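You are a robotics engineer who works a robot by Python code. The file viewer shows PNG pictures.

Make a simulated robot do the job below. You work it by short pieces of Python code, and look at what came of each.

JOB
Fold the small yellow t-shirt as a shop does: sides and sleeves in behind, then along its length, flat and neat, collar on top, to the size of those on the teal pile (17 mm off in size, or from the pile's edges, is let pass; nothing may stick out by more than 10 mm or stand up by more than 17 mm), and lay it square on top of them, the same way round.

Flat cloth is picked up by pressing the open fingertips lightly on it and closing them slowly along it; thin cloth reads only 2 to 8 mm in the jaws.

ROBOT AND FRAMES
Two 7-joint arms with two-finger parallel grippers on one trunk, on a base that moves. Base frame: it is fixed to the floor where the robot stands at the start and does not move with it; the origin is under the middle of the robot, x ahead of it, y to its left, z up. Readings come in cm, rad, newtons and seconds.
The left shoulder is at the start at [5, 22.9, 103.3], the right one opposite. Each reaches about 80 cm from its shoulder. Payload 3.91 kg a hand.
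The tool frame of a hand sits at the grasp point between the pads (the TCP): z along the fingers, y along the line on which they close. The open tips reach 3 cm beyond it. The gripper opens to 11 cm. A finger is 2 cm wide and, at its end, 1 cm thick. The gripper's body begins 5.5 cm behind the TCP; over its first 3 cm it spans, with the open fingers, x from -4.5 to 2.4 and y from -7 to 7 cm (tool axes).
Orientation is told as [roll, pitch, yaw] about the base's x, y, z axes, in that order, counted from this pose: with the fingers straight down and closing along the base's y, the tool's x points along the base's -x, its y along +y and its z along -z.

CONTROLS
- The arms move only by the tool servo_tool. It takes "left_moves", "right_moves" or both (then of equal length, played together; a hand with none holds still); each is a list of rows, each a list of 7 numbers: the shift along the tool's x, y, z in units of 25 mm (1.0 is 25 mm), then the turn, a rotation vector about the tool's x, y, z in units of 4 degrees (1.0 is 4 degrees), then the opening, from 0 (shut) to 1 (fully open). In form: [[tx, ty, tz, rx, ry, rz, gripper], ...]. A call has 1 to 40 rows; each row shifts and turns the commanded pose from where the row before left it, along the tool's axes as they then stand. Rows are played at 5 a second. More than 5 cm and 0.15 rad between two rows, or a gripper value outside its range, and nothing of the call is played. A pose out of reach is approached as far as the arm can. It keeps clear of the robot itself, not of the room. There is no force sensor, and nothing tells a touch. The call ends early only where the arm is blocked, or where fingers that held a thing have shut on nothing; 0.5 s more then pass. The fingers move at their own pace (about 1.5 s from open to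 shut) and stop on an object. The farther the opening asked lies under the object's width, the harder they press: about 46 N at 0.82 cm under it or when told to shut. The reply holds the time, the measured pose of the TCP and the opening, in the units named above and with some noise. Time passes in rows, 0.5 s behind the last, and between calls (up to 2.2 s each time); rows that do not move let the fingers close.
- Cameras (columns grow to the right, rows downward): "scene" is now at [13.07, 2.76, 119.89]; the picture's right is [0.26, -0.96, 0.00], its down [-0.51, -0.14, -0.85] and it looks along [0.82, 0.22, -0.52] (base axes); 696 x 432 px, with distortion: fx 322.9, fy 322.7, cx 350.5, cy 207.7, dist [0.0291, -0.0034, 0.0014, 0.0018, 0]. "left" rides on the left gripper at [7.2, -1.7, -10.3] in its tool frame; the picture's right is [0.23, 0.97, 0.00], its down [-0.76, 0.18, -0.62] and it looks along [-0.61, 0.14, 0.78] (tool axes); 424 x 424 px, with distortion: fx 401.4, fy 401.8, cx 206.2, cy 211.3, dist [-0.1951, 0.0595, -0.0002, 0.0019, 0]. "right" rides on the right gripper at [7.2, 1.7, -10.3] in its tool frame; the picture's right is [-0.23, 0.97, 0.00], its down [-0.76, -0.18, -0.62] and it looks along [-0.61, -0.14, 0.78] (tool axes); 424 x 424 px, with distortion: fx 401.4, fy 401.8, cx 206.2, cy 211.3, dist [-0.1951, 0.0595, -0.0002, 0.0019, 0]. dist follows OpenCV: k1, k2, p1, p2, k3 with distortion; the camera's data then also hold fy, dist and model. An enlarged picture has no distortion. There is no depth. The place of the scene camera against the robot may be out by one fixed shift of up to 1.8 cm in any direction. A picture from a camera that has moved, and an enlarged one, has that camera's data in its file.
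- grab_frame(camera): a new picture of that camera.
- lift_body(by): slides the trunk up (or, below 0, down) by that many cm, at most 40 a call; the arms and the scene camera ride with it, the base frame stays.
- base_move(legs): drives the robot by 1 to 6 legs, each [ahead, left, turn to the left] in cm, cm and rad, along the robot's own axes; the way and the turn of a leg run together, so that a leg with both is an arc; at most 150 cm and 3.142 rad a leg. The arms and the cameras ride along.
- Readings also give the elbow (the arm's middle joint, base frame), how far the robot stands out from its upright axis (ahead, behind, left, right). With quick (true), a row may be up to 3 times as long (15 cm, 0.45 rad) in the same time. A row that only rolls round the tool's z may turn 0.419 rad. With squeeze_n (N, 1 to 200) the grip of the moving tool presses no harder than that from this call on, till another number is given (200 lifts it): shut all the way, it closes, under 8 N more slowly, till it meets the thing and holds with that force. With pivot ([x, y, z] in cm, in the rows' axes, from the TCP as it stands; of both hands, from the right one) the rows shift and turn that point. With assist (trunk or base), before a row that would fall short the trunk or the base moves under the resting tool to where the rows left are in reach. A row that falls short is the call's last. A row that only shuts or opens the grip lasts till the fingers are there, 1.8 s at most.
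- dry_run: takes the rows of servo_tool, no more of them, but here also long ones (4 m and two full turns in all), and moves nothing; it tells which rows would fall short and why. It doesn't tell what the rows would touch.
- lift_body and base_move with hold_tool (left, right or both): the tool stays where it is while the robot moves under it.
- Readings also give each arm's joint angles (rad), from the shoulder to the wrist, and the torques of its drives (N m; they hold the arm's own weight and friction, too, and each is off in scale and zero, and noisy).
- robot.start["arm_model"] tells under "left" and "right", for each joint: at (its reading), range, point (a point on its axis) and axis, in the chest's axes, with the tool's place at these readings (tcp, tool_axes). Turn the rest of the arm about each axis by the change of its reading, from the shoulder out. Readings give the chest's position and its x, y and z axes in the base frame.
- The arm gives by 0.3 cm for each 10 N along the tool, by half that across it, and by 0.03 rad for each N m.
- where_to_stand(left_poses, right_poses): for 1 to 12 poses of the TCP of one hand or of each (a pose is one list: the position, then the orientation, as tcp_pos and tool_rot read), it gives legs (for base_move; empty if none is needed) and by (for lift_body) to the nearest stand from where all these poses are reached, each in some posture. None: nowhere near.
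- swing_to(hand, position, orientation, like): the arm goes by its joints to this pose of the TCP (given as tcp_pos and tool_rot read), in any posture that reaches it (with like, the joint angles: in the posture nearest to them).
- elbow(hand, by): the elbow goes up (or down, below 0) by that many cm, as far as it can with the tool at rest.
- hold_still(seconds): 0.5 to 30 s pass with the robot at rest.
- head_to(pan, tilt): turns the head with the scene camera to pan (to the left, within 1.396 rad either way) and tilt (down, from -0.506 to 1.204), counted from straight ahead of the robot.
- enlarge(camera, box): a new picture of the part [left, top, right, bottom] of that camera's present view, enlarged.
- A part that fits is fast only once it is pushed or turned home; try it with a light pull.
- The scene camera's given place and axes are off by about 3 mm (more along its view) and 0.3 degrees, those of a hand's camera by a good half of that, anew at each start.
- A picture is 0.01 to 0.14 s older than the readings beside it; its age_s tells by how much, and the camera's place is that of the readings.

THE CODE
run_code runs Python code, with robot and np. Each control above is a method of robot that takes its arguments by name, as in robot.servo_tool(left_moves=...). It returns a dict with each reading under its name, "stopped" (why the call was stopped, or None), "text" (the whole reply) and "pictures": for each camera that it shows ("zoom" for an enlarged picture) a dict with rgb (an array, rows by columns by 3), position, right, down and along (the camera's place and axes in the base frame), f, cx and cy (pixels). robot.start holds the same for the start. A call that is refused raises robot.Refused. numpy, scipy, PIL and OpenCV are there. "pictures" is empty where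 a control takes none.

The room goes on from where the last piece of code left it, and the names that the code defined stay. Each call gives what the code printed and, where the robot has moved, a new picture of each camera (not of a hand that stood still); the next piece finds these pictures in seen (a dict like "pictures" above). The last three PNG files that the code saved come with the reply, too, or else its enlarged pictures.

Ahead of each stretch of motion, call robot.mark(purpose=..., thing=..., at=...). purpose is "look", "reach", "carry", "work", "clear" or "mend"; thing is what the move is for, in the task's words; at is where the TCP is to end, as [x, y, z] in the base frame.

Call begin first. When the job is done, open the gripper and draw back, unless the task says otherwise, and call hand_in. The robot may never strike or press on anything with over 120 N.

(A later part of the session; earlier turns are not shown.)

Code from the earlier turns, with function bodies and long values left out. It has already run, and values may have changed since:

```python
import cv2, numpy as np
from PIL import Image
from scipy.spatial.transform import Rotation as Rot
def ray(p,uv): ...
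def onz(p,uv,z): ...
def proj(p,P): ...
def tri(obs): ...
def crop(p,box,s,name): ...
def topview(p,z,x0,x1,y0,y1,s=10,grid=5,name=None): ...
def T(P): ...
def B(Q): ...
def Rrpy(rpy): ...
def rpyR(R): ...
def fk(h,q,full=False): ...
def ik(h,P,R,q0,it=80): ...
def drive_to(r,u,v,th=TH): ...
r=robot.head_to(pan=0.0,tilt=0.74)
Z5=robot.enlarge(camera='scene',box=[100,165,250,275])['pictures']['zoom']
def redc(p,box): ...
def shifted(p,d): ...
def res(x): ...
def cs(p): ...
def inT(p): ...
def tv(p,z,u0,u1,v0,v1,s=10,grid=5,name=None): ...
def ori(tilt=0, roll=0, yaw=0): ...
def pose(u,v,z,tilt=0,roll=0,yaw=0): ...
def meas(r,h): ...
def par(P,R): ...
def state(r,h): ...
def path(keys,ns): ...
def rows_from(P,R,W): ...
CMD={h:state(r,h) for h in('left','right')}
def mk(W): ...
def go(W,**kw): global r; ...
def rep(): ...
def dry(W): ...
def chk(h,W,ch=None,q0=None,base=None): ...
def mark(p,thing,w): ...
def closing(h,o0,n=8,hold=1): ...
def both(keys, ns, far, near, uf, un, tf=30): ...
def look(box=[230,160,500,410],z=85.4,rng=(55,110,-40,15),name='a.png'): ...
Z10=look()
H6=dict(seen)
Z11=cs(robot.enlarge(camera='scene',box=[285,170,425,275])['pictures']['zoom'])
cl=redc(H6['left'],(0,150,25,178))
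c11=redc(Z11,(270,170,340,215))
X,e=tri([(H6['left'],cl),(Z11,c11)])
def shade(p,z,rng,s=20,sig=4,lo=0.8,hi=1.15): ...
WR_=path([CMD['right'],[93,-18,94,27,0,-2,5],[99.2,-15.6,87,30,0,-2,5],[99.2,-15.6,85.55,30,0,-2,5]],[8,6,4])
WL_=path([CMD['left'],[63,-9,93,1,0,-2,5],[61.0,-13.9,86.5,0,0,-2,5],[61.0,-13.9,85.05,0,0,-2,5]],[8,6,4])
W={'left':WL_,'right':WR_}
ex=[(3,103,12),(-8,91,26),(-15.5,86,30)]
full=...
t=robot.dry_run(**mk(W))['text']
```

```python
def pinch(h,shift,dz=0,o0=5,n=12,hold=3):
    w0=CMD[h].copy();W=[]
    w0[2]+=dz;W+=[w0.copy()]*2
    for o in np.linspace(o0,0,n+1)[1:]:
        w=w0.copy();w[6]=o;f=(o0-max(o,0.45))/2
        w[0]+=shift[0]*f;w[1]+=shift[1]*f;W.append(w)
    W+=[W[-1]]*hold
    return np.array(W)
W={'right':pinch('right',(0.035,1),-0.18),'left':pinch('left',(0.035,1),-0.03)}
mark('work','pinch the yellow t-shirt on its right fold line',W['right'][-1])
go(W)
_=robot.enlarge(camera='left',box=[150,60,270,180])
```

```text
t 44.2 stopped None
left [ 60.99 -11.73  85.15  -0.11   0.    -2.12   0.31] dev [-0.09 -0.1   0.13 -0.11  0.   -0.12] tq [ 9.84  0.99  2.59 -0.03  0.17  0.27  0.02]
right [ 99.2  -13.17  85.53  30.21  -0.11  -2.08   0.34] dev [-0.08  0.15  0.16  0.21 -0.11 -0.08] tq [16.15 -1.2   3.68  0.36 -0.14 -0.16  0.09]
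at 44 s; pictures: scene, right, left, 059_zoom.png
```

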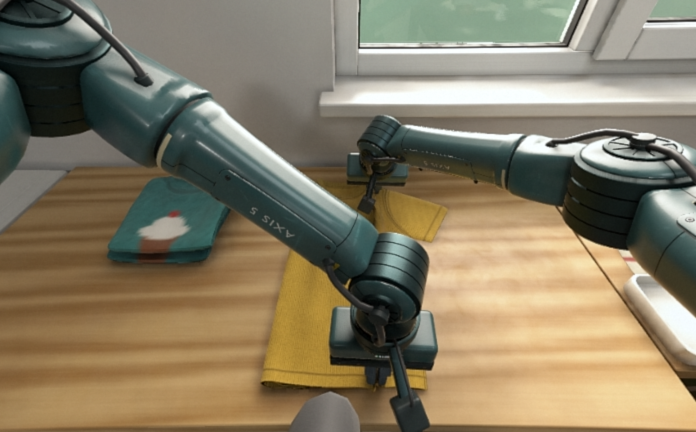

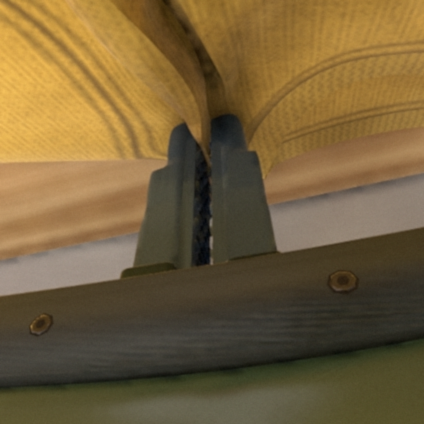

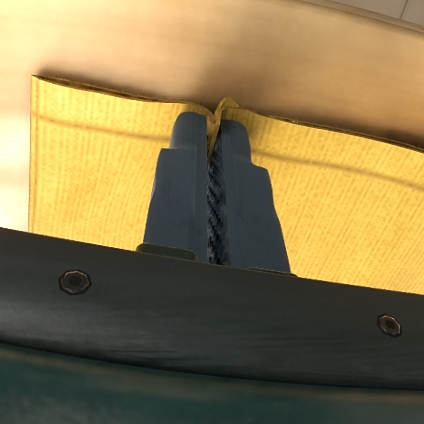

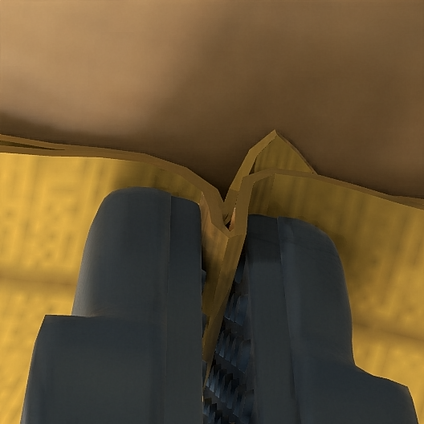

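```python
a=robot.enlarge(camera='left',box=[185,85,255,155])['pictures']['zoom']
b=robot.enlarge(camera='scene',box=[340,355,420,405])['pictures']['zoom']
c=robot.enlarge(camera='right',box=[110,0,290,180])['pictures']['zoom']
def bright(p,g=0.6): return (255*(p['rgb']/255.)**g).astype(np.uint8)
Image.fromarray(bright(a)).resize((848,848),Image.BICUBIC).save('a.png');Image.fromarray(bright(b)).save('b.png');Image.fromarray(bright(c)).resize((848,848),Image.BICUBIC).save('c.png')
```

```text
at 44 s; pictures: a.png, b.png, c.png
```

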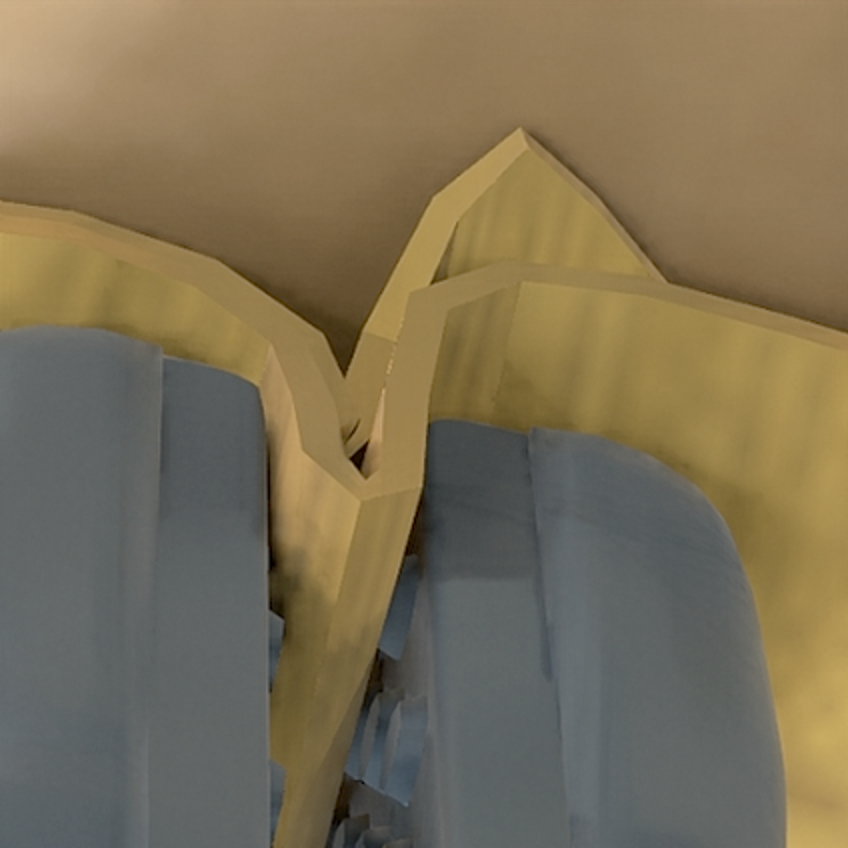

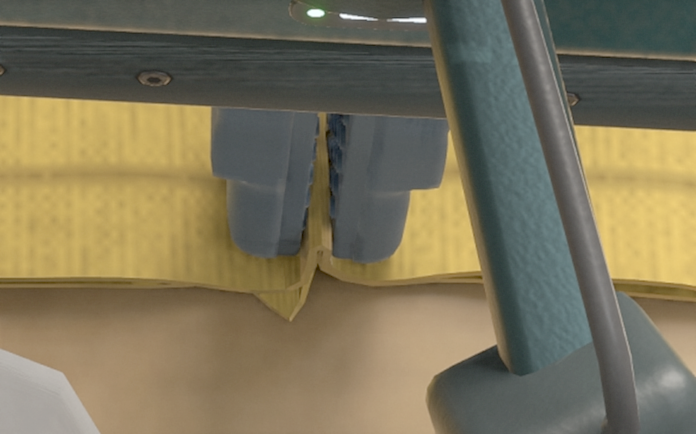

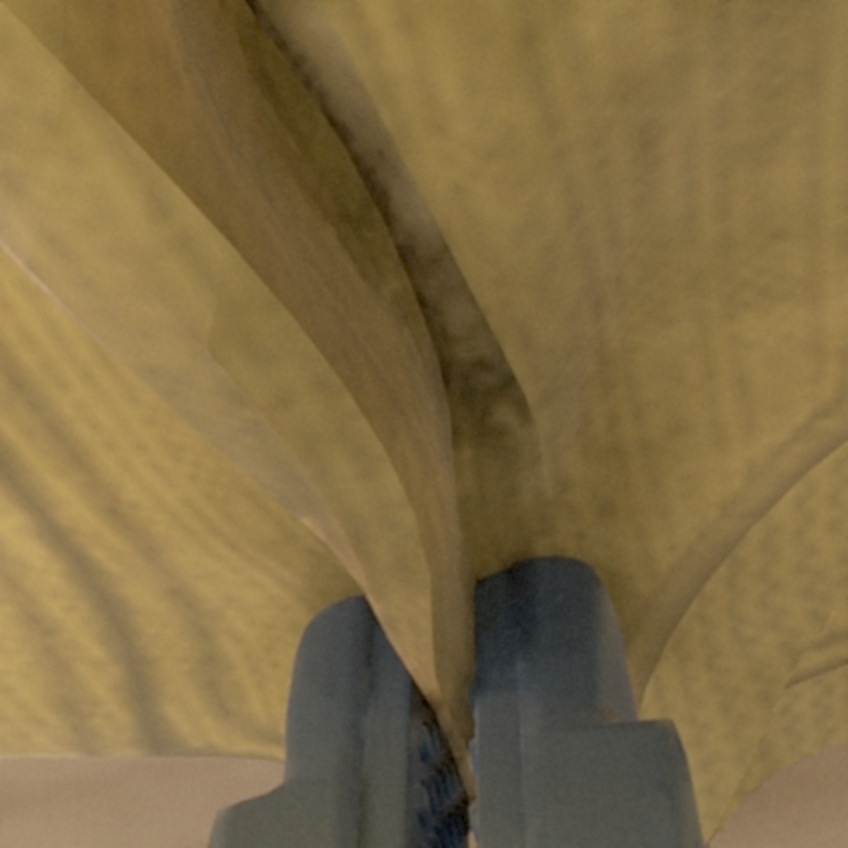

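```python
P0={h:CMD[h].copy() for h in CMD}
def fold2(keys,ns):
    # keys: dv,z,roll,opening
    out={}
    for h,dz in(('right',0.4),('left',0)):
        p=P0[h];out[h]=path([CMD[h]]+[[p[0]+0.035*dv,p[1]+dv,z+dz,p[3],ro,p[5],o] for dv,z,ro,o in keys],ns)
    return out
W=fold2([(3,90.5,0,0)],[6])
mark('work','fold the right side and sleeve of the yellow t-shirt in behind',W['right'][-1])
go(W)
a=robot.enlarge(camera='left',box=[120,30,320,230])['pictures']['zoom']
b=robot.enlarge(camera='scene',box=[300,340,420,410])['pictures']['zoom']
Image.fromarray(bright(a,.8)).resize((848,848),Image.BICUBIC).save('a.png');Image.fromarray(bright(b,.8)).save('b.png')
```

```text
t 45.9 stopped None
left [61.12 -8.63 90.47 -0.17  0.12 -2.12  0.31] dev [-0.07 -0.   -0.03 -0.17  0.12 -0.12] tq [10.63  1.08  3.96 -0.87  0.12  0.08  0.  ]
right [ 99.36 -10.17  90.98  30.1   -0.04  -1.95   0.34] dev [-0.03  0.15  0.08  0.1  -0.04  0.05] tq [18.43 -0.3   4.44  0.25 -0.49 -0.34  0.13]
at 46 s; pictures: scene, right, left, a.png, b.png
```

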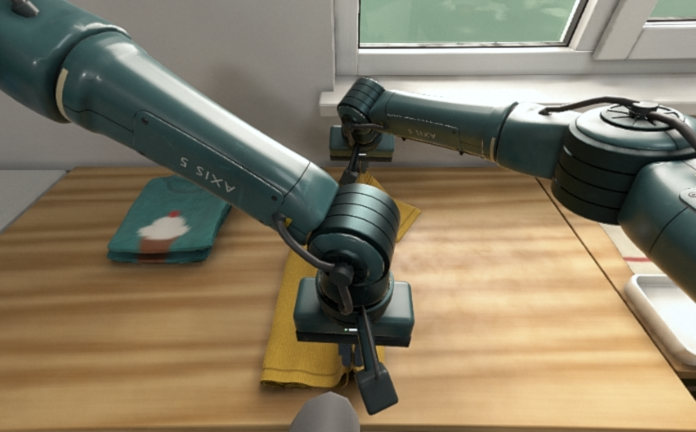

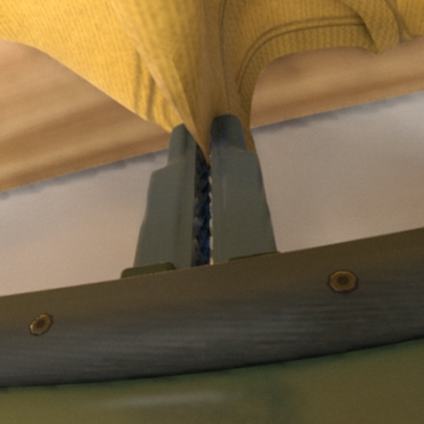

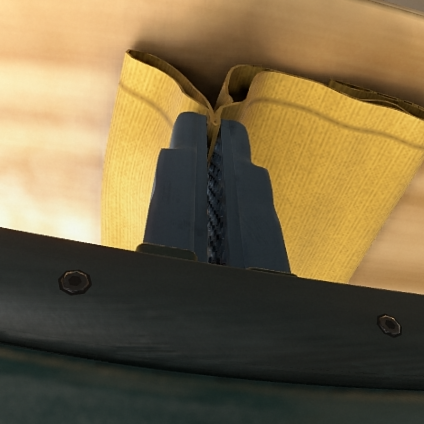

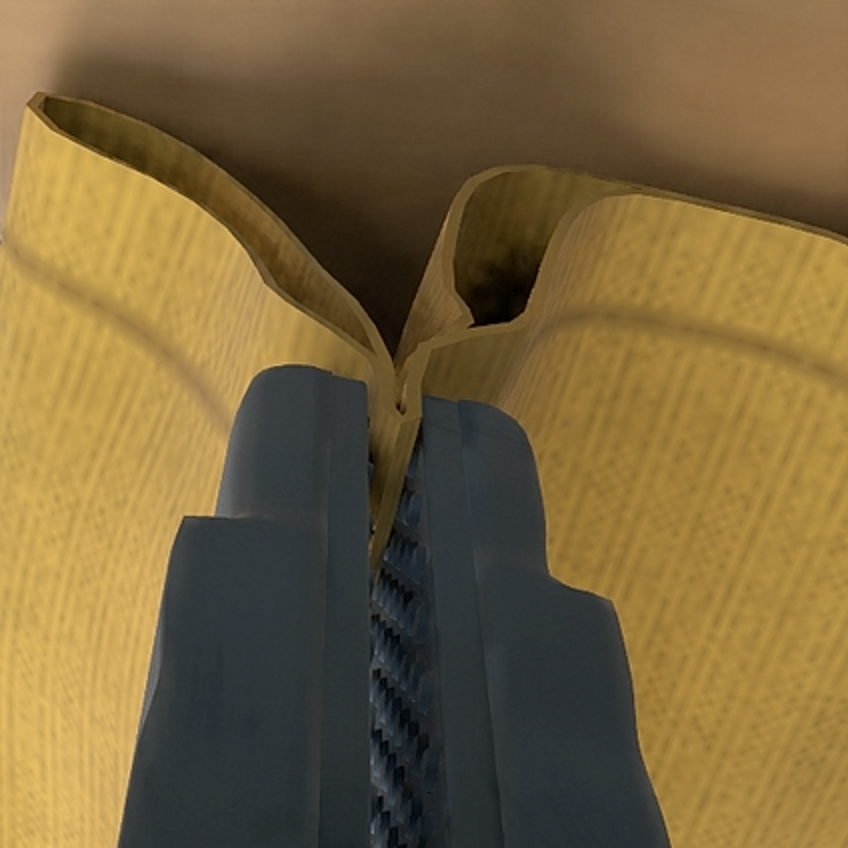

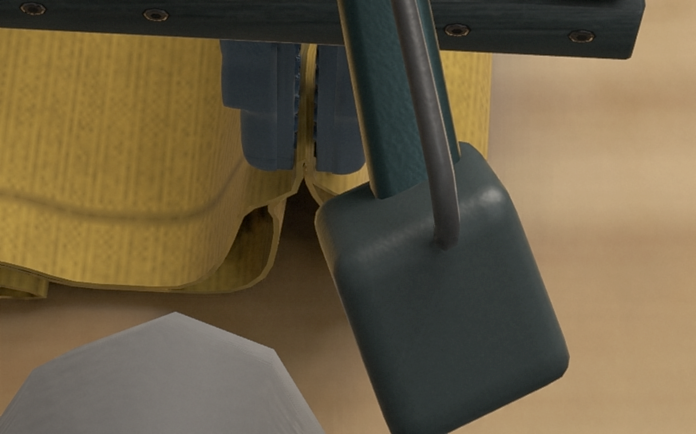

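```python
W=fold2([(8,96,7,0),(13,101,15,0),(15,102.6,18,0)],[4,4,4])
W['left'][:,4]*=0.3
t=robot.dry_run(**mk(W))['text'];print(t)
if 'every row' in t:
    go(W)
    b=robot.enlarge(camera='scene',box=[210,180,450,410])['pictures']['zoom'];Z14=cs(b)
    Image.fromarray(bright(b,.8)).resize((1044,651),Image.BICUBIC).save('b.png')
```

```text
every row is in reach
t 48.8 stopped None
left [ 61.46   3.4  102.65   0.12   5.21  -1.95   0.31] dev [-0.15  0.03  0.05  0.12 -0.19  0.05] tq [ 9.65 -0.48  3.66 -2.16  0.08  0.21  0.05]
right [ 99.77   1.85 102.99  29.88  17.83  -1.94   0.34] dev [-0.03  0.17 -0.01 -0.12 -0.17  0.06] tq [18.5   0.21  3.56  0.79 -0.26 -0.65  0.15]
at 49 s; pictures: scene, right, left, b.png
```

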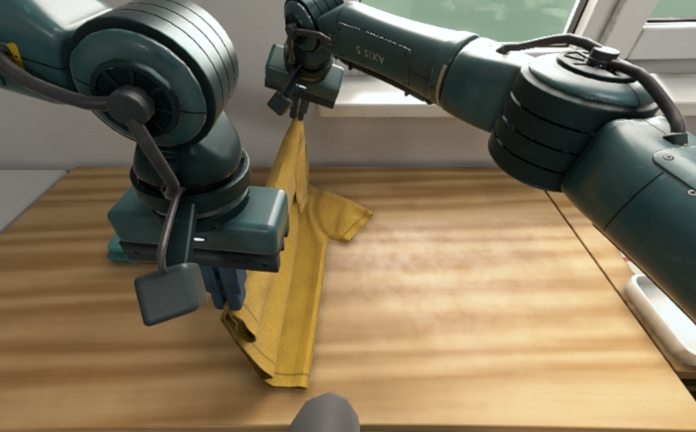

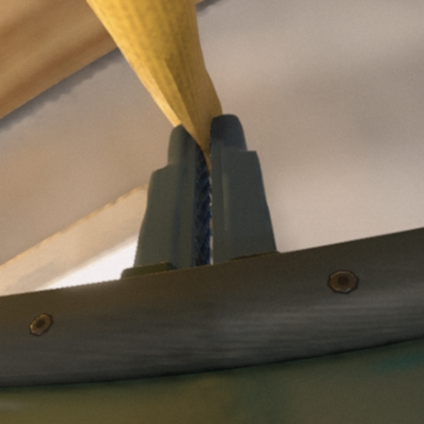

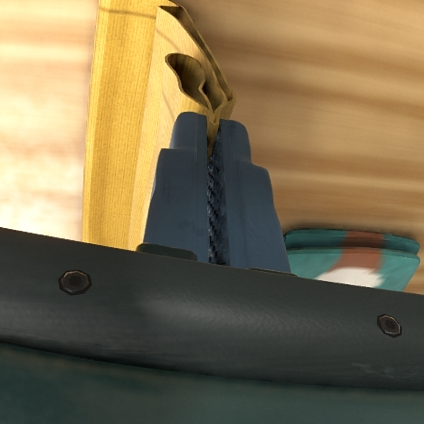

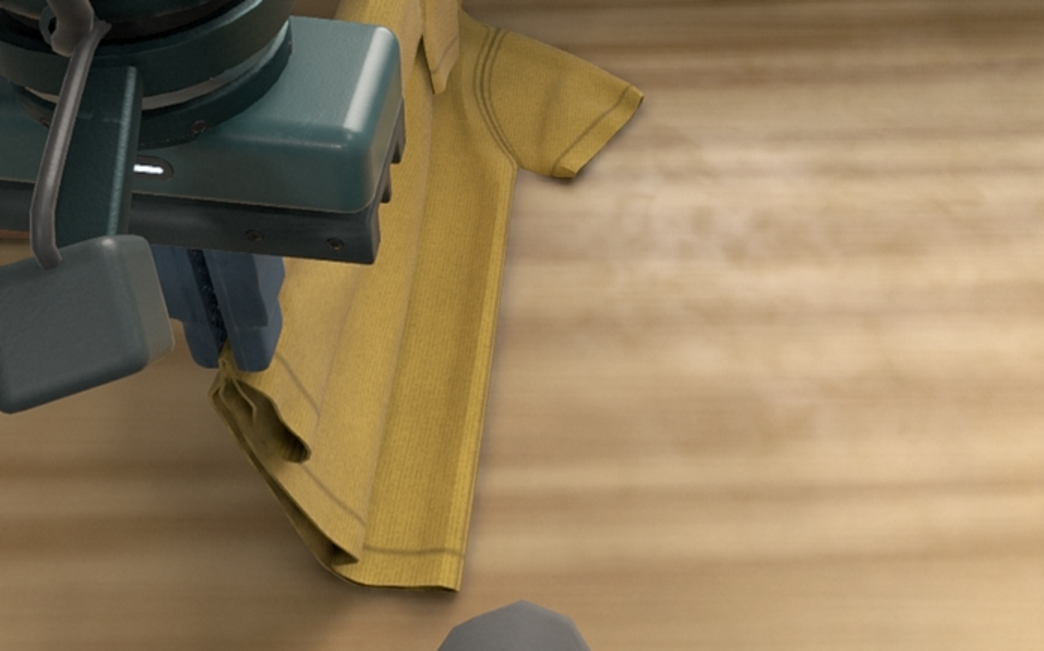

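```python
b=robot.enlarge(camera='scene',box=[240,105,400,250])['pictures']['zoom'];Z15=cs(b)
Image.fromarray(bright(b,.8)).resize((1044,651),Image.BICUBIC).save('b.png')
_=tv(Z14,85.3,55,108,-20,12,16,5,'a.png')
```

```text
at 49 s; pictures: b.png, a.png
```

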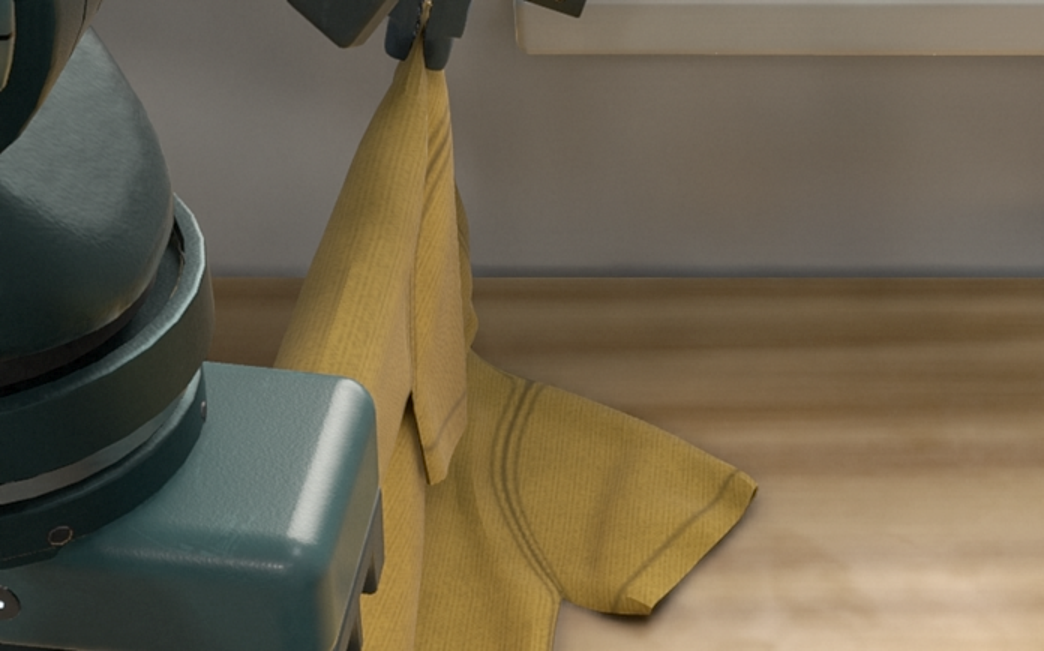

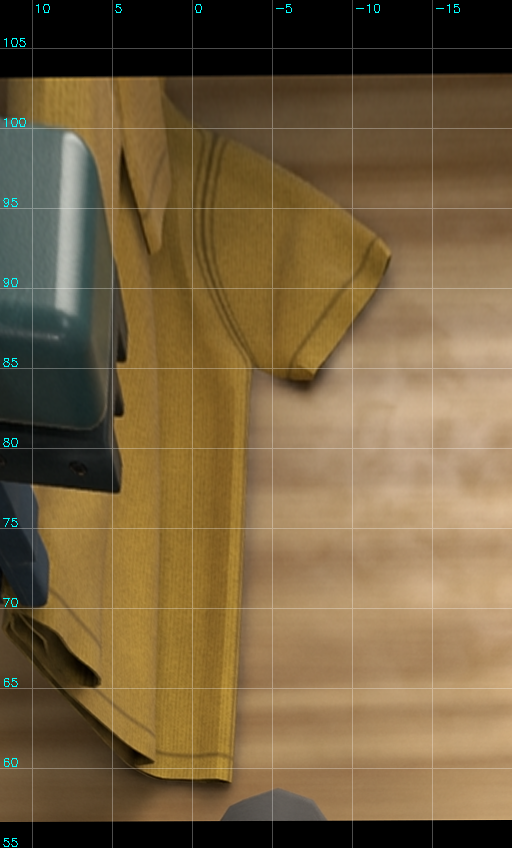

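```python
W=fold2([(13.6,100.4,22,0),(10.8,97.2,28,0),(7.0,91.9,31,0),(4.2,88.7,31,0),(1.8,86.9,30,0),(0,86.1,30,0)],[4,4,6,4,4,3])
n=len(W['left']);ramp=np.linspace(0,1,n)
W['left'][:,1]+=0.6*ramp;W['right'][:,1]-=0.2*ramp
t=robot.dry_run(**mk(W))['text'];print(t)
if 'every row' in t:
    go(W)
    a=robot.enlarge(camera='left',box=[170,40,370,200])['pictures']['zoom']
    b=robot.enlarge(camera='scene',box=[250,330,410,410])['pictures']['zoom']
```

```text
every row is in reach
t 54.6 stopped None
left [ 60.95 -11.    86.14   0.34  30.2   -2.19   0.31] dev [-0.13  0.03  0.04  0.34  0.2  -0.19] tq [10.5   0.25  3.86 -0.82  0.09  0.57 -0.05]
right [ 99.31 -13.35  86.5   30.09  30.41  -1.94   0.31] dev [0.03 0.17 0.   0.09 0.41 0.06] tq [16.97 -0.13  5.35  1.52  0.02 -0.72  0.07]
at 55 s; pictures: scene, right, left, 075_zoom.png, 076_zoom.png
```

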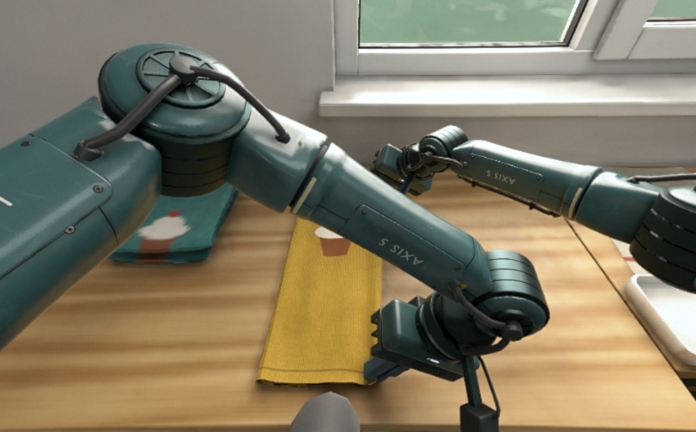

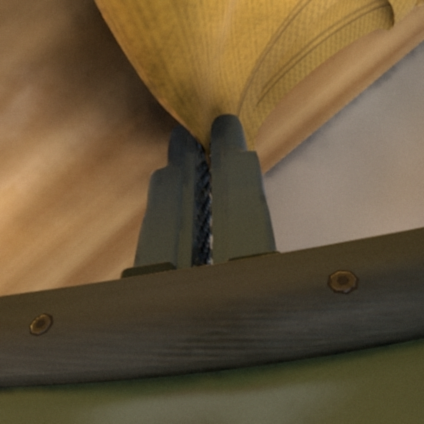

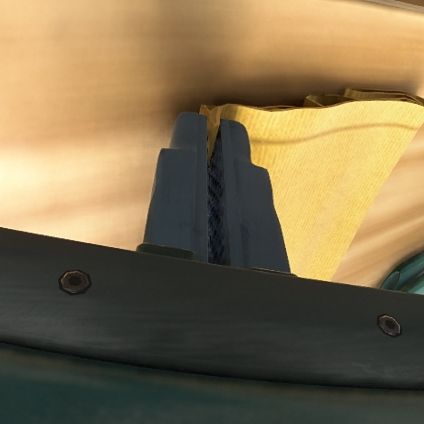

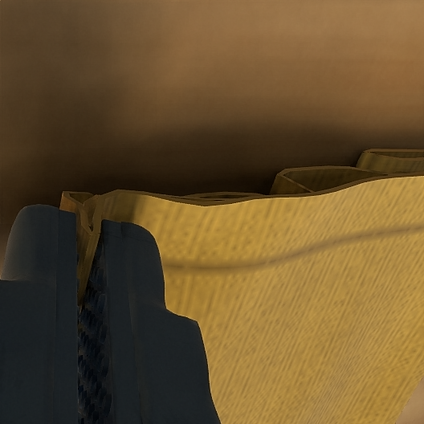

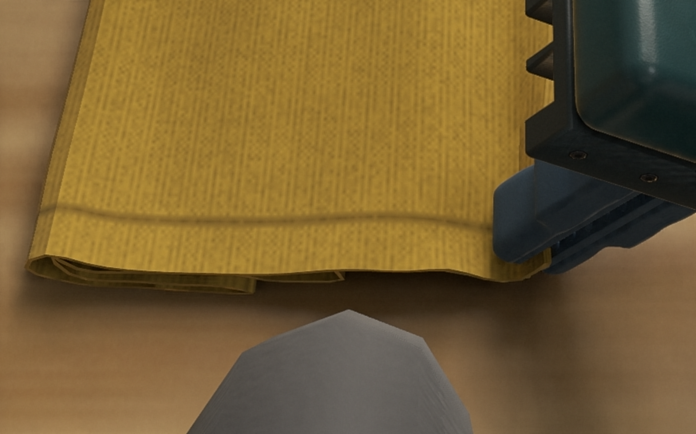

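```python
Zb=cs(b)
print(T(onz(Zb,[(27,268),(255,288),(343,278),(550,262)],85.5)))
a2=robot.enlarge(camera='scene',box=[280,365,370,400])['pictures']['zoom']
a3=robot.enlarge(camera='left',box=[270,70,400,140])['pictures']['zoom']
Image.fromarray(bright(a2,.7)).save('a.png');Image.fromarray(bright(a3,.7)).resize((848,848)).save('b.png')
_=tv(cs(seen['scene']),85.8,55,108,-25,15,14,5,'c.png')
```

```text
[[ 59.77   4.33  85.5 ]
 [ 59.25  -2.57  85.5 ]
 [ 59.54  -5.18  85.5 ]
 [ 60.01 -11.4   85.5 ]]
at 57 s; pictures: a.png, b.png, c.png
```

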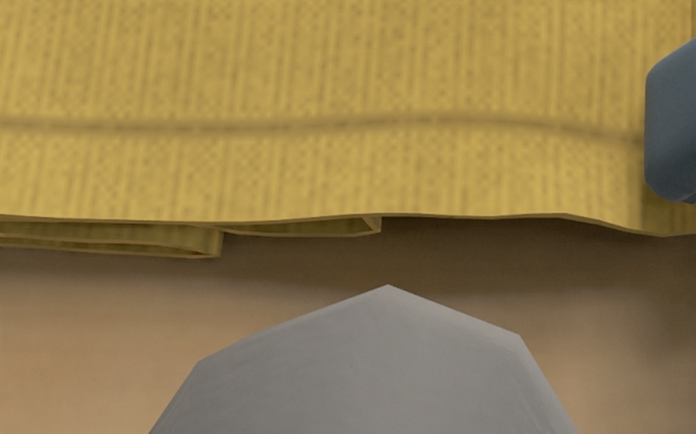

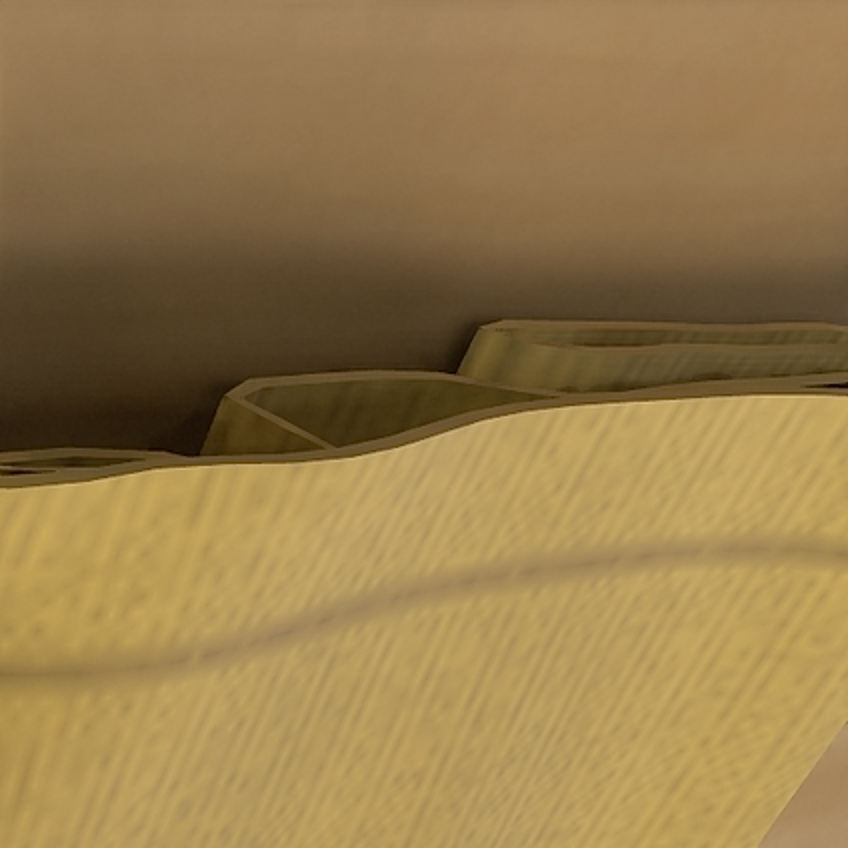

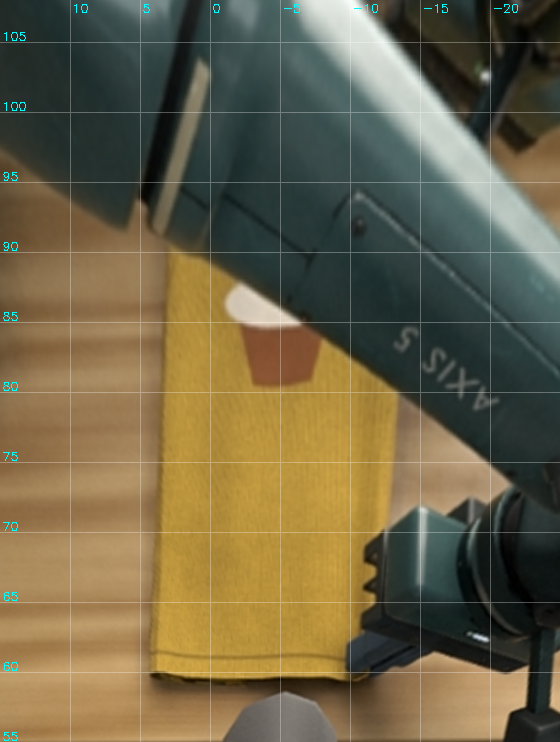

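```python
l,rr=CMD['left'],CMD['right']
WL_=path([l,[l[0],l[1]-0.5,86.1,0,30,-2,0],[l[0],l[1]-0.8,86.45,0,29,-2,2.2],[l[0],l[1]-2.9,89.4,0,21,-2,2.8],[63,-7,98,0,6,-12,4],[74,12,101,0,0,-55,5]],[2,4,4,5,9])
WR_=path([rr,[rr[0],rr[1]-0.5,86.5,30,30,-2,0],[rr[0],rr[1]-0.8,86.9,30,30,-2,2.2],[rr[0]-1,rr[1]-3.1,89.8,30,24,-2,2.8],[92,-20,97,20,10,10,4],[78,-24,101,4,0,53,5]],[2,4,4,5,9])
W={'left':WL_,'right':WR_}
m=mk(W)
for h in W: A=np.array(m[h+'_moves']);print(np.linalg.norm(A[:,:3],axis=1).max()*2.5,np.radians(np.linalg.norm(A[:,3:6],axis=1).max()*4))
full={'left':np.vstack([WL_,[81.5,1,90,0,0,-92,5],[81.5,1,85.3,0,0,-92,5]]),'right':np.vstack([WR_,[82,-12,90,0,0,88,5],[82,-12,85.3,0,0,88,5]])}
dry(full)
print(r['left_joint angles'],r['right_joint angles'])
print(chk('left',full['left'][[15,23,24]]));print(chk('right',full['right'][[15,23,24]]))
```

```text
3.359139828909687 0.11463440362573121
2.3286038525982287 0.1273800937992786
left hand would fall short: row 25, 26 (row 25: joint 7 at its end (1 is at the shoulder); short by 17.2 cm and 0.663 rad; another posture of the arm reaches the last pose; with assist the robot looks for a place from which the rows are in reach)
right hand would fall short: row 25, 26 (row 25: joint 7 at its end (1 is at the shoulder); short by 15.7 cm and 0.576 rad; another posture of the arm reaches the last pose; with assist the robot looks for a place from which the rows are in reach)
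[1.672, -0.309, -2.044, 1.56, -1.337, 1.585, -1.391] [1.258, 0.389, -1.487, 1.08, -1.791, 0.677, -2.272]
[[35.38  0.    1.9   0.3  -1.77  2.04 -1.32  1.43 -1.73]
 [38.15  0.01  1.71  0.86 -1.56  1.93 -1.44  1.65 -2.97]
 [47.56  0.07  1.56  0.42 -1.72  1.49 -1.57  1.42 -2.97]]
[[47.75  0.02  1.6   0.58 -1.58  1.48 -1.71  1.28 -2.44]
 [40.97  0.    1.71  0.72 -1.57  1.8  -1.51  1.61 -2.97]
 [49.49  0.06  1.55  0.29 -1.7   1.39 -1.57  1.43 -2.97]]
at 60 s; pictures: scene
```

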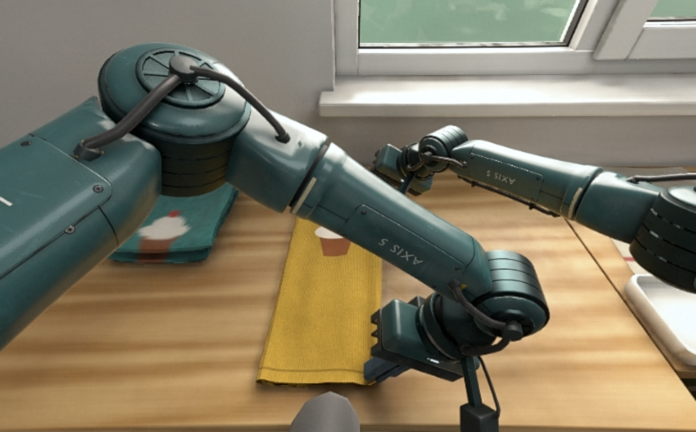

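```python
def w2(h,u,v,z,fwd,o,psi=0,inw=25):
    sg=1 if h=='left' else -1
    M=Rot.from_euler('z',psi,degrees=True)*Rot.from_euler('y',-fwd,degrees=True)*Rot.from_euler('x',-sg*inw,degrees=True)*Rot.from_euler('z',sg*90,degrees=True)
    e=M.as_euler('zyx',degrees=True)
    return np.array([u,v,z,-e[1],e[2],e[0],o])
WL_=path([l,[l[0],l[1]-0.5,86.1,0,30,-2,0],[l[0],l[1]-0.8,86.45,0,29,-2,2.2],[l[0],l[1]-2.9,89.4,0,21,-2,2.8],[63,-7,98,0,6,12,4],[74,13,101,0,-18,60,6]],[2,4,4,5,10])
WR_=path([rr,[rr[0],rr[1]-0.5,86.5,30,30,-2,0],[rr[0],rr[1]-0.8,86.9,30,30,-2,2.2],[rr[0]-1,rr[1]-3.1,89.8,30,24,-2,2.8],[92,-20,96,20,22,-16,4],[81,-24,99,4,24,-64,6]],[2,4,4,5,10])
W={'left':WL_,'right':WR_}
m=mk(W)
for h in W: A=np.array(m[h+'_moves']);print(np.linalg.norm(A[:,:3],axis=1).max()*2.5,np.radians(np.linalg.norm(A[:,3:6],axis=1).max()*4))
dry(W)
for vb in (8,12):
  for h,sg in(('left',1),('right',-1)):
    K=[W[h][-1],w2(h,82,-5.3+sg*7,85.5,0,6),w2(h,90,-5.3+sg*7,108,15,0),w2(h,100,25.3+sg*7,110,25,0),w2(h,90,25.3+sg*7,98,40,0),w2(h,81,25.3+sg*7,90.5,50,0),w2(h,74,25.3+sg*10,96,50,0)]
    print(vb,h);print(chk(h,K,base=(31.2,vb)))
```

```text
3.222772341753266 0.1251296721646658
2.19004708857944 0.11917942635940983
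every row is in reach
8 left
[[39.67  0.    1.87  0.61 -1.79  1.86 -1.23  1.17 -0.91]
 [51.32  0.02  1.51  0.2  -1.88  1.28 -1.28  0.88 -0.62]
 [53.5   0.03  1.86  0.17 -1.72  1.14 -1.21  1.1  -0.69]
 [57.42  0.    1.79  0.6  -1.64  0.83 -1.13  1.23 -1.46]
 [42.54  0.    1.66  1.09 -1.81  1.73 -1.57  0.6  -1.09]
 [34.36  0.    1.34  1.33 -1.81  2.08 -2.55  0.34 -0.41]
 [27.68  0.01  1.49  1.65 -1.84  2.33 -2.16  0.4  -0.81]]
8 right
[[46.9   0.    1.46  1.13 -1.36  1.52 -1.26  1.45 -1.63]
 [47.77  0.03  1.27  0.87 -1.5   1.48 -1.36  1.16 -1.06]
 [50.11  0.01  1.64  0.79 -1.36  1.35 -1.34  1.39 -1.05]
 [61.27  0.11  1.75 -0.34 -1.37  0.13 -1.47  1.19 -1.22]
 [47.61  0.    1.61  0.19 -1.74  1.49 -2.16  0.83 -0.14]
 [40.47  0.    1.42  0.22 -1.87  1.83 -2.81  1.04  0.31]
 [31.87  0.    1.5   0.31 -1.82  2.18 -2.75  1.28  0.36]]
12 left
[[40.97  0.01  1.85  0.49 -1.77  1.8  -1.24  1.16 -0.85]
 [53.    0.03  1.49  0.09 -1.86  1.18 -1.28  0.89 -0.59]
 [55.11  0.    1.84  0.05 -1.7   1.03 -1.22  1.11 -0.68]
 [56.82  0.    1.79  0.55 -1.64  0.89 -1.16  1.2  -1.37]
 [41.72  0.    1.68  1.01 -1.84  1.77 -1.7   0.59 -0.89]
 [33.33  0.    1.32  1.23 -1.79  2.12 -2.71  0.46 -0.22]
 [25.94  0.01  1.46  1.54 -1.83  2.4  -2.46  0.49 -0.47]]
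12 right
[[48.58  0.01  1.46  1.17 -1.36  1.44 -1.24  1.49 -1.75]
 [48.5   0.03  1.27  0.93 -1.5   1.44 -1.32  1.18 -1.17]
 [50.8   0.01  1.64  0.85 -1.36  1.31 -1.32  1.42 -1.14]
 [59.83  0.    1.72 -0.07 -1.41  0.55 -1.5   1.18 -1.05]
 [45.73  0.    1.58  0.32 -1.71  1.58 -2.17  0.84 -0.19]
 [38.24  0.22  1.4   0.36 -1.85  1.92 -2.83  1.02  0.27]
 [29.4   0.    1.48  0.46 -1.82  2.27 -2.79  1.25  0.31]]
at 61 s; pictures: scene
```

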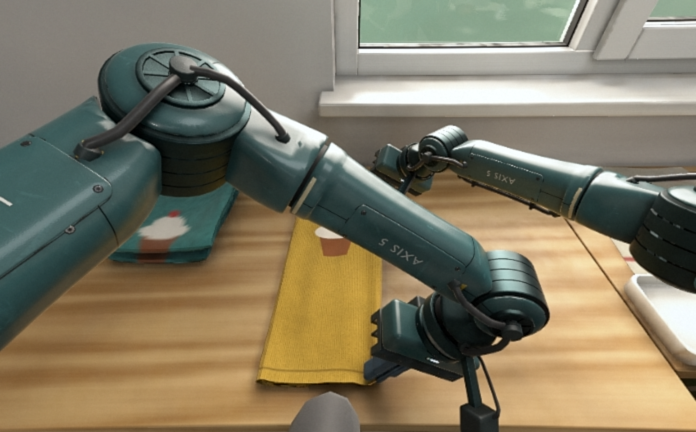

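```python
mark('clear','yellow t-shirt',WL_[-1])
go(W)
Z16=look(box=[230,165,430,405],z=86,rng=(55,110,-25,15))
```

```text
t 66.0 stopped None
left [ 73.9   13.02 101.02   0.04 -17.78  59.9    5.81] dev [-0.1   0.02  0.02  0.04  0.22 -0.1 ] tq [10.71 -1.77  5.29 -0.45  0.15 -0.13  0.08]
right [ 80.96 -23.92  99.02   4.17  23.84 -63.86   5.98] dev [-0.04  0.08  0.02  0.17 -0.16  0.14] tq [13.14  0.16  6.11  0.29  0.27 -0.38  0.02]
at 66 s; pictures: scene, right, left, a.png, z.png
```

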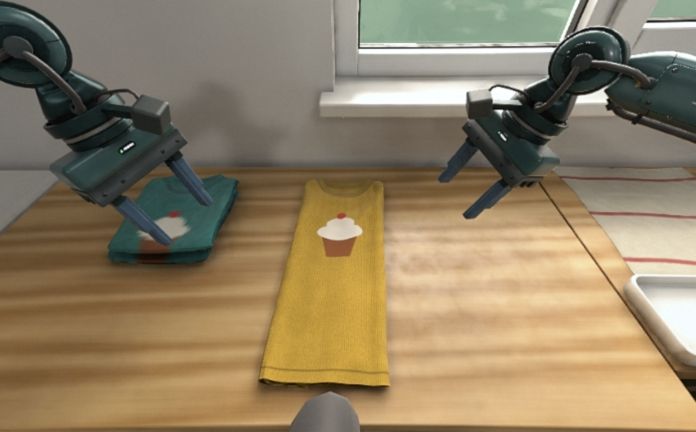

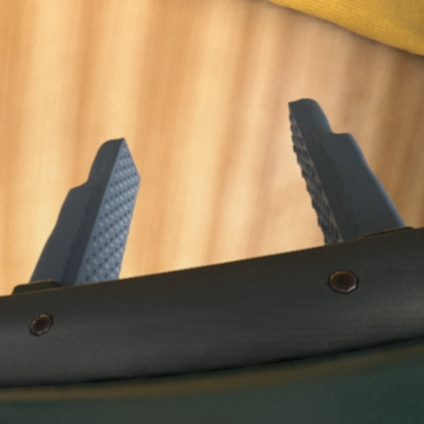

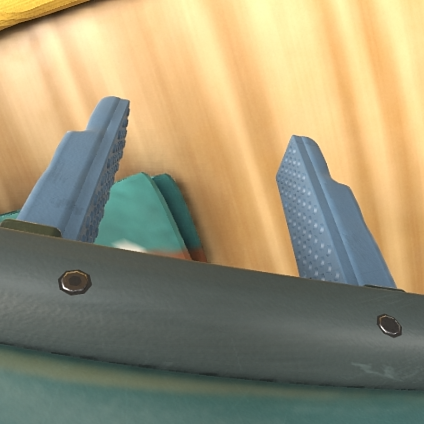

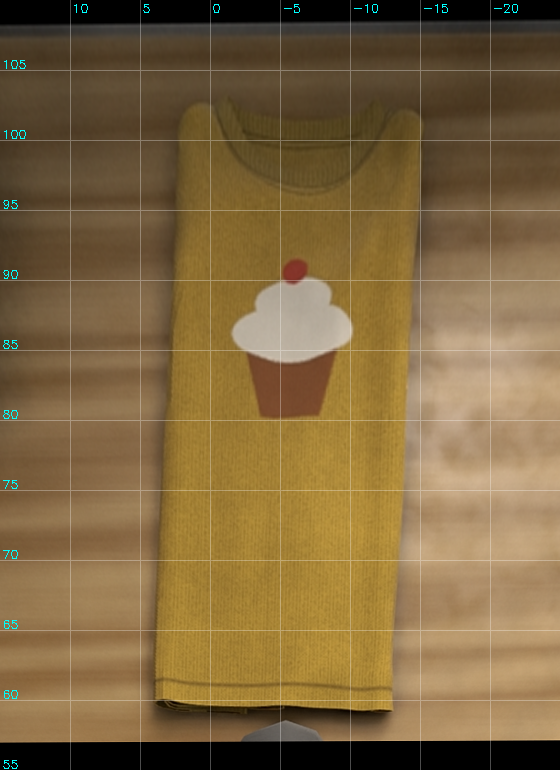

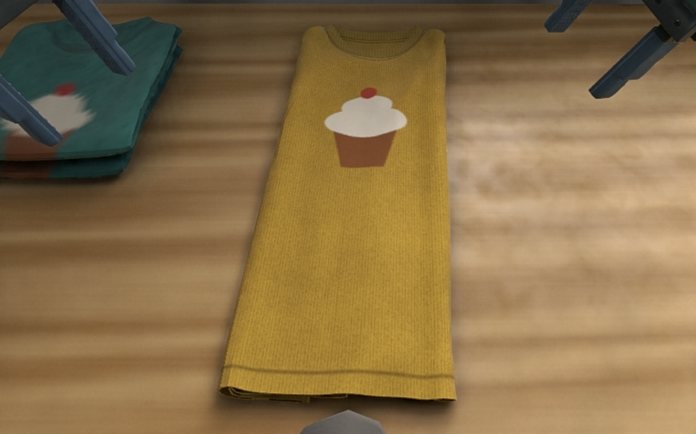

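```python
Z16b=cs(robot.enlarge(camera='scene',box=[285,170,405,270])['pictures']['zoom'])
leg=drive_to(r,31.5,12.5);print(leg)
mark('reach','middle of the yellow t-shirt',CMD['left'])
r=robot.base_move(legs=[leg],hold_tool='both');print(r['text'][:200]);rep()
print(T(np.r_[r['robot x, y, heading'][:2],0]),r['robot x, y, heading'][2])
S17=cs(robot.grab_frame(camera='scene')['pictures']['scene'])
```

```text
[0.36829033376946063, 20.31229579025155, -0.0010000000000000009]
clock: 70.6
left_tcp_pos: [71.27, 23.97, 103.88]
left_tool_rot: [-0.161, 0.265, 1.155]
left_opening: 5.81
left_joint angles: [1.792, 0.489, -1.686, 1.822, -1.304, 1.215, -0.796]
left_joint torques: [1
t 70.6 stopped None
left [ 73.85  13.25 101.02   0.07 -17.71  59.66   5.81] dev [-0.15  0.25  0.02  0.07  0.29 -0.34] tq [12.51 -0.34  5.54 -1.51  0.14 -0.09  0.07]
right [ 80.86 -23.65  99.03   4.28  24.11 -64.01   5.98] dev [-0.14  0.35  0.03  0.28  0.11 -0.01] tq [12.09  0.75  6.01  0.81  0.32 -0.15  0.06]
[31.66 13.03  0.  ] 0.128
at 71 s; pictures: scene, 087_zoom.png
```

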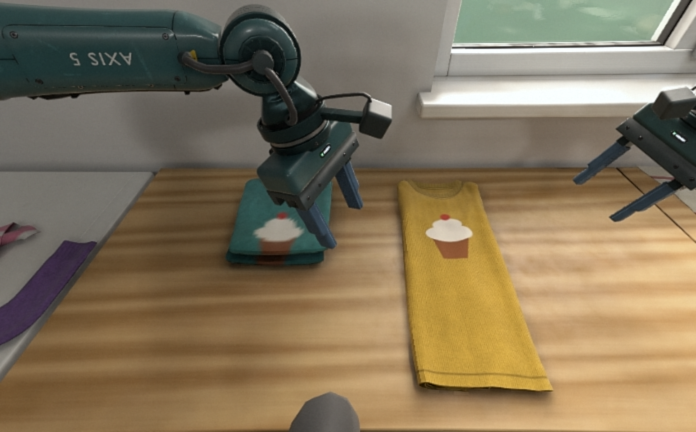

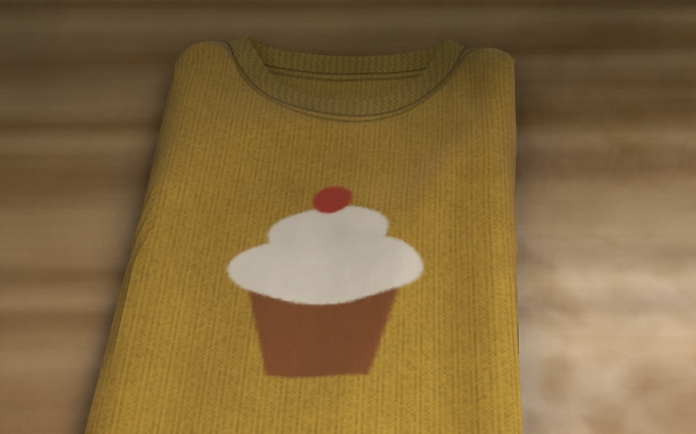

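```python
for h in CMD:
    s=state(r,h);CMD[h][:6]=s[:6]
Z17=cs(robot.enlarge(camera='scene',box=[385,170,565,400])['pictures']['zoom'])
Z17b=cs(robot.enlarge(camera='scene',box=[390,170,510,270])['pictures']['zoom'])
Z18=cs(robot.enlarge(camera='scene',box=[215,170,345,275])['pictures']['zoom'])
def heightmap(pa,pb,rng,zs,s=12,win=9):
    best=[]
    for z in zs:
        A=tv(pa,z,*rng,s,0).astype(np.float32).mean(2);Bb=tv(pb,z,*rng,s,0).astype(np.float32).mean(2)
        A-=cv2.GaussianBlur(A,(0,0),4);Bb-=cv2.GaussianBlur(Bb,(0,0),4)
        g=lambda x:cv2.GaussianBlur(x,(0,0),win)
        best.append(g(A*Bb)/np.sqrt(g(A*A)*g(Bb*Bb)+1e-6))
    best=np.array(best);return np.array(zs)[best.argmax(0)],best.max(0)
hm,cf=heightmap(Z16b,Z17b,(79,105,-17,5),np.arange(84.6,89,0.1),s=16,win=12)
np.set_printoptions(precision=1,linewidth=200)
print('v   ',np.arange(4,-17,-2.0))
for u in range(104,79,-2): print(u,np.array([hm[int((105-u)*16),int((5-v)*16)] if cf[int((105-u)*16),int((5-v)*16)]>0.35 else np.nan for v in np.arange(4,-17,-2.0)])-85)
np.set_printoptions(precision=2,linewidth=160)
a=tv(Z16,86,55,108,-20,10,16,5);b=tv(Z17,86,55,108,-20,10,16,5)
Image.fromarray(np.hstack([a,b])).save('a.png')
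a=tv(cs(Z5),88.4,75,105,10,40,20,5);b=tv(Z18,88.4,75,105,10,40,20,5)
Image.fromarray(np.hstack([a,b])).save('b.png');Image.fromarray(Z17b['rgb']).save('c.png')
```

```text
v    [  4.   2.   0.  -2.  -4.  -6.  -8. -10. -12. -14. -16.]
104 [ 1.4  1.4  1.5  1.5  1.5 -0.4 -0.4  1.7  1.7  1.7  1.7]
102 [1.  1.8 1.1 1.  0.3 0.3 0.3 0.3 0.8 1.7 1.7]
100 [0.8 1.7 1.2 1.  0.3 0.3 0.3 0.8 0.9 1.9 1.9]
98 [0.8 0.8 nan 1.1 1.1 2.4 1.  0.9 1.3 1.6 1.6]
96 [0.9 0.9 nan 1.6 1.5 1.4 1.2 1.2 nan 1.5 1.4]
94 [0.8 0.6 nan 1.6 1.4 1.4 1.4 1.4 nan 1.1 1.2]
92 [1.  1.  nan 1.4 1.3 1.3 1.5 nan 2.1 1.2 1.2]
90 [1.1 1.1 nan 1.5 1.3 1.5 1.8 2.2 2.1 nan nan]
88 [1.1 1.1 nan 1.4 1.4 1.5 2.  2.1 1.8 2.  nan]
86 [0.7 0.8 1.4 1.3 1.4 1.1 2.  1.8 1.7 nan 0.2]
84 [0.8 2.  nan 1.3 1.4 1.4 1.7 1.8 nan nan 0.3]
82 [0.8 1.9 1.4 1.3 1.4 1.5 1.6 1.3 nan 1.2 0.3]
80 [0.8 nan 1.4 1.4 1.4 1.5 1.6 1.2 1.7 nan 0.1]
at 71 s; pictures: a.png, b.png, c.png
```

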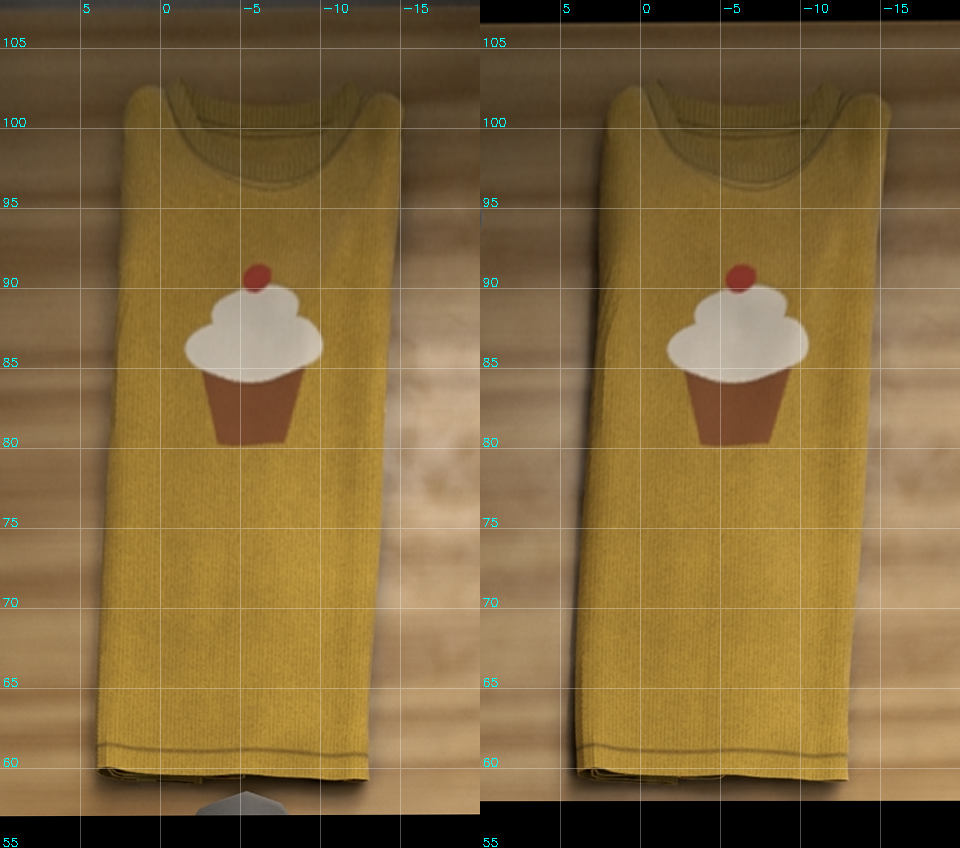

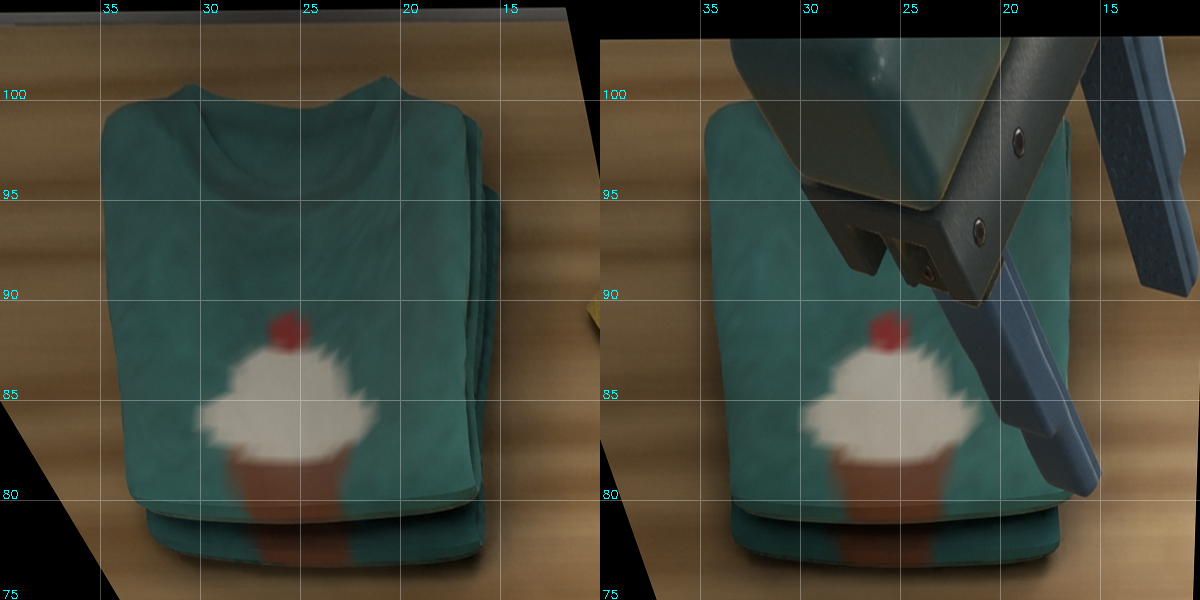

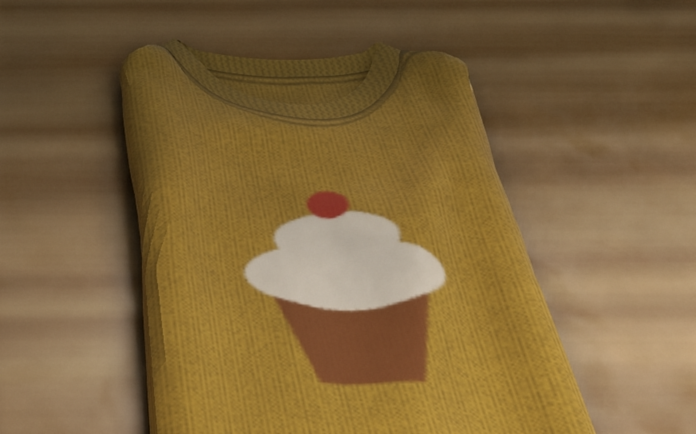

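```python
PS=-2.5
gl=(80.7,0.6);gr=(80.1,-11.6)
WL_=path([CMD['left'],w2('left',80.2,2.2,91,0,6,PS),w2('left',*gl,87.4,0,6,PS),w2('left',*gl,85.7,0,6,PS)],[8,4,5])
WR_=path([CMD['right'],w2('right',80.2,-13.2,91,0,6,PS),w2('right',*gr,87.4,0,6,PS),w2('right',*gr,85.7,0,6,PS)],[8,4,5])
W={'left':WL_,'right':WR_}
def pair(h,u,v,z,fwd,o,psi,half=6.15):
    sg=1 if h=='left' else -1;a=np.radians(psi)
    return w2(h,u-sg*half*np.sin(a),v+sg*half*np.cos(a),z,fwd,o,psi)
K=[(88,-5.8,95,8,0,PS),(97,-6,107,20,0,PS),(98,0,112,25,0,-1),(101,25.5,111.5,30,0,1.3),(92,25.3,100,42,0,1.3),(81.5,25,91,50,0,1.3),(76,25,96,45,3,1.3)]
dry({h:np.vstack([W[h]]+[pair(h,*k) for k in K]) for h in W})
```

```text
every row is in reach
at 71 s; pictures: scene
```

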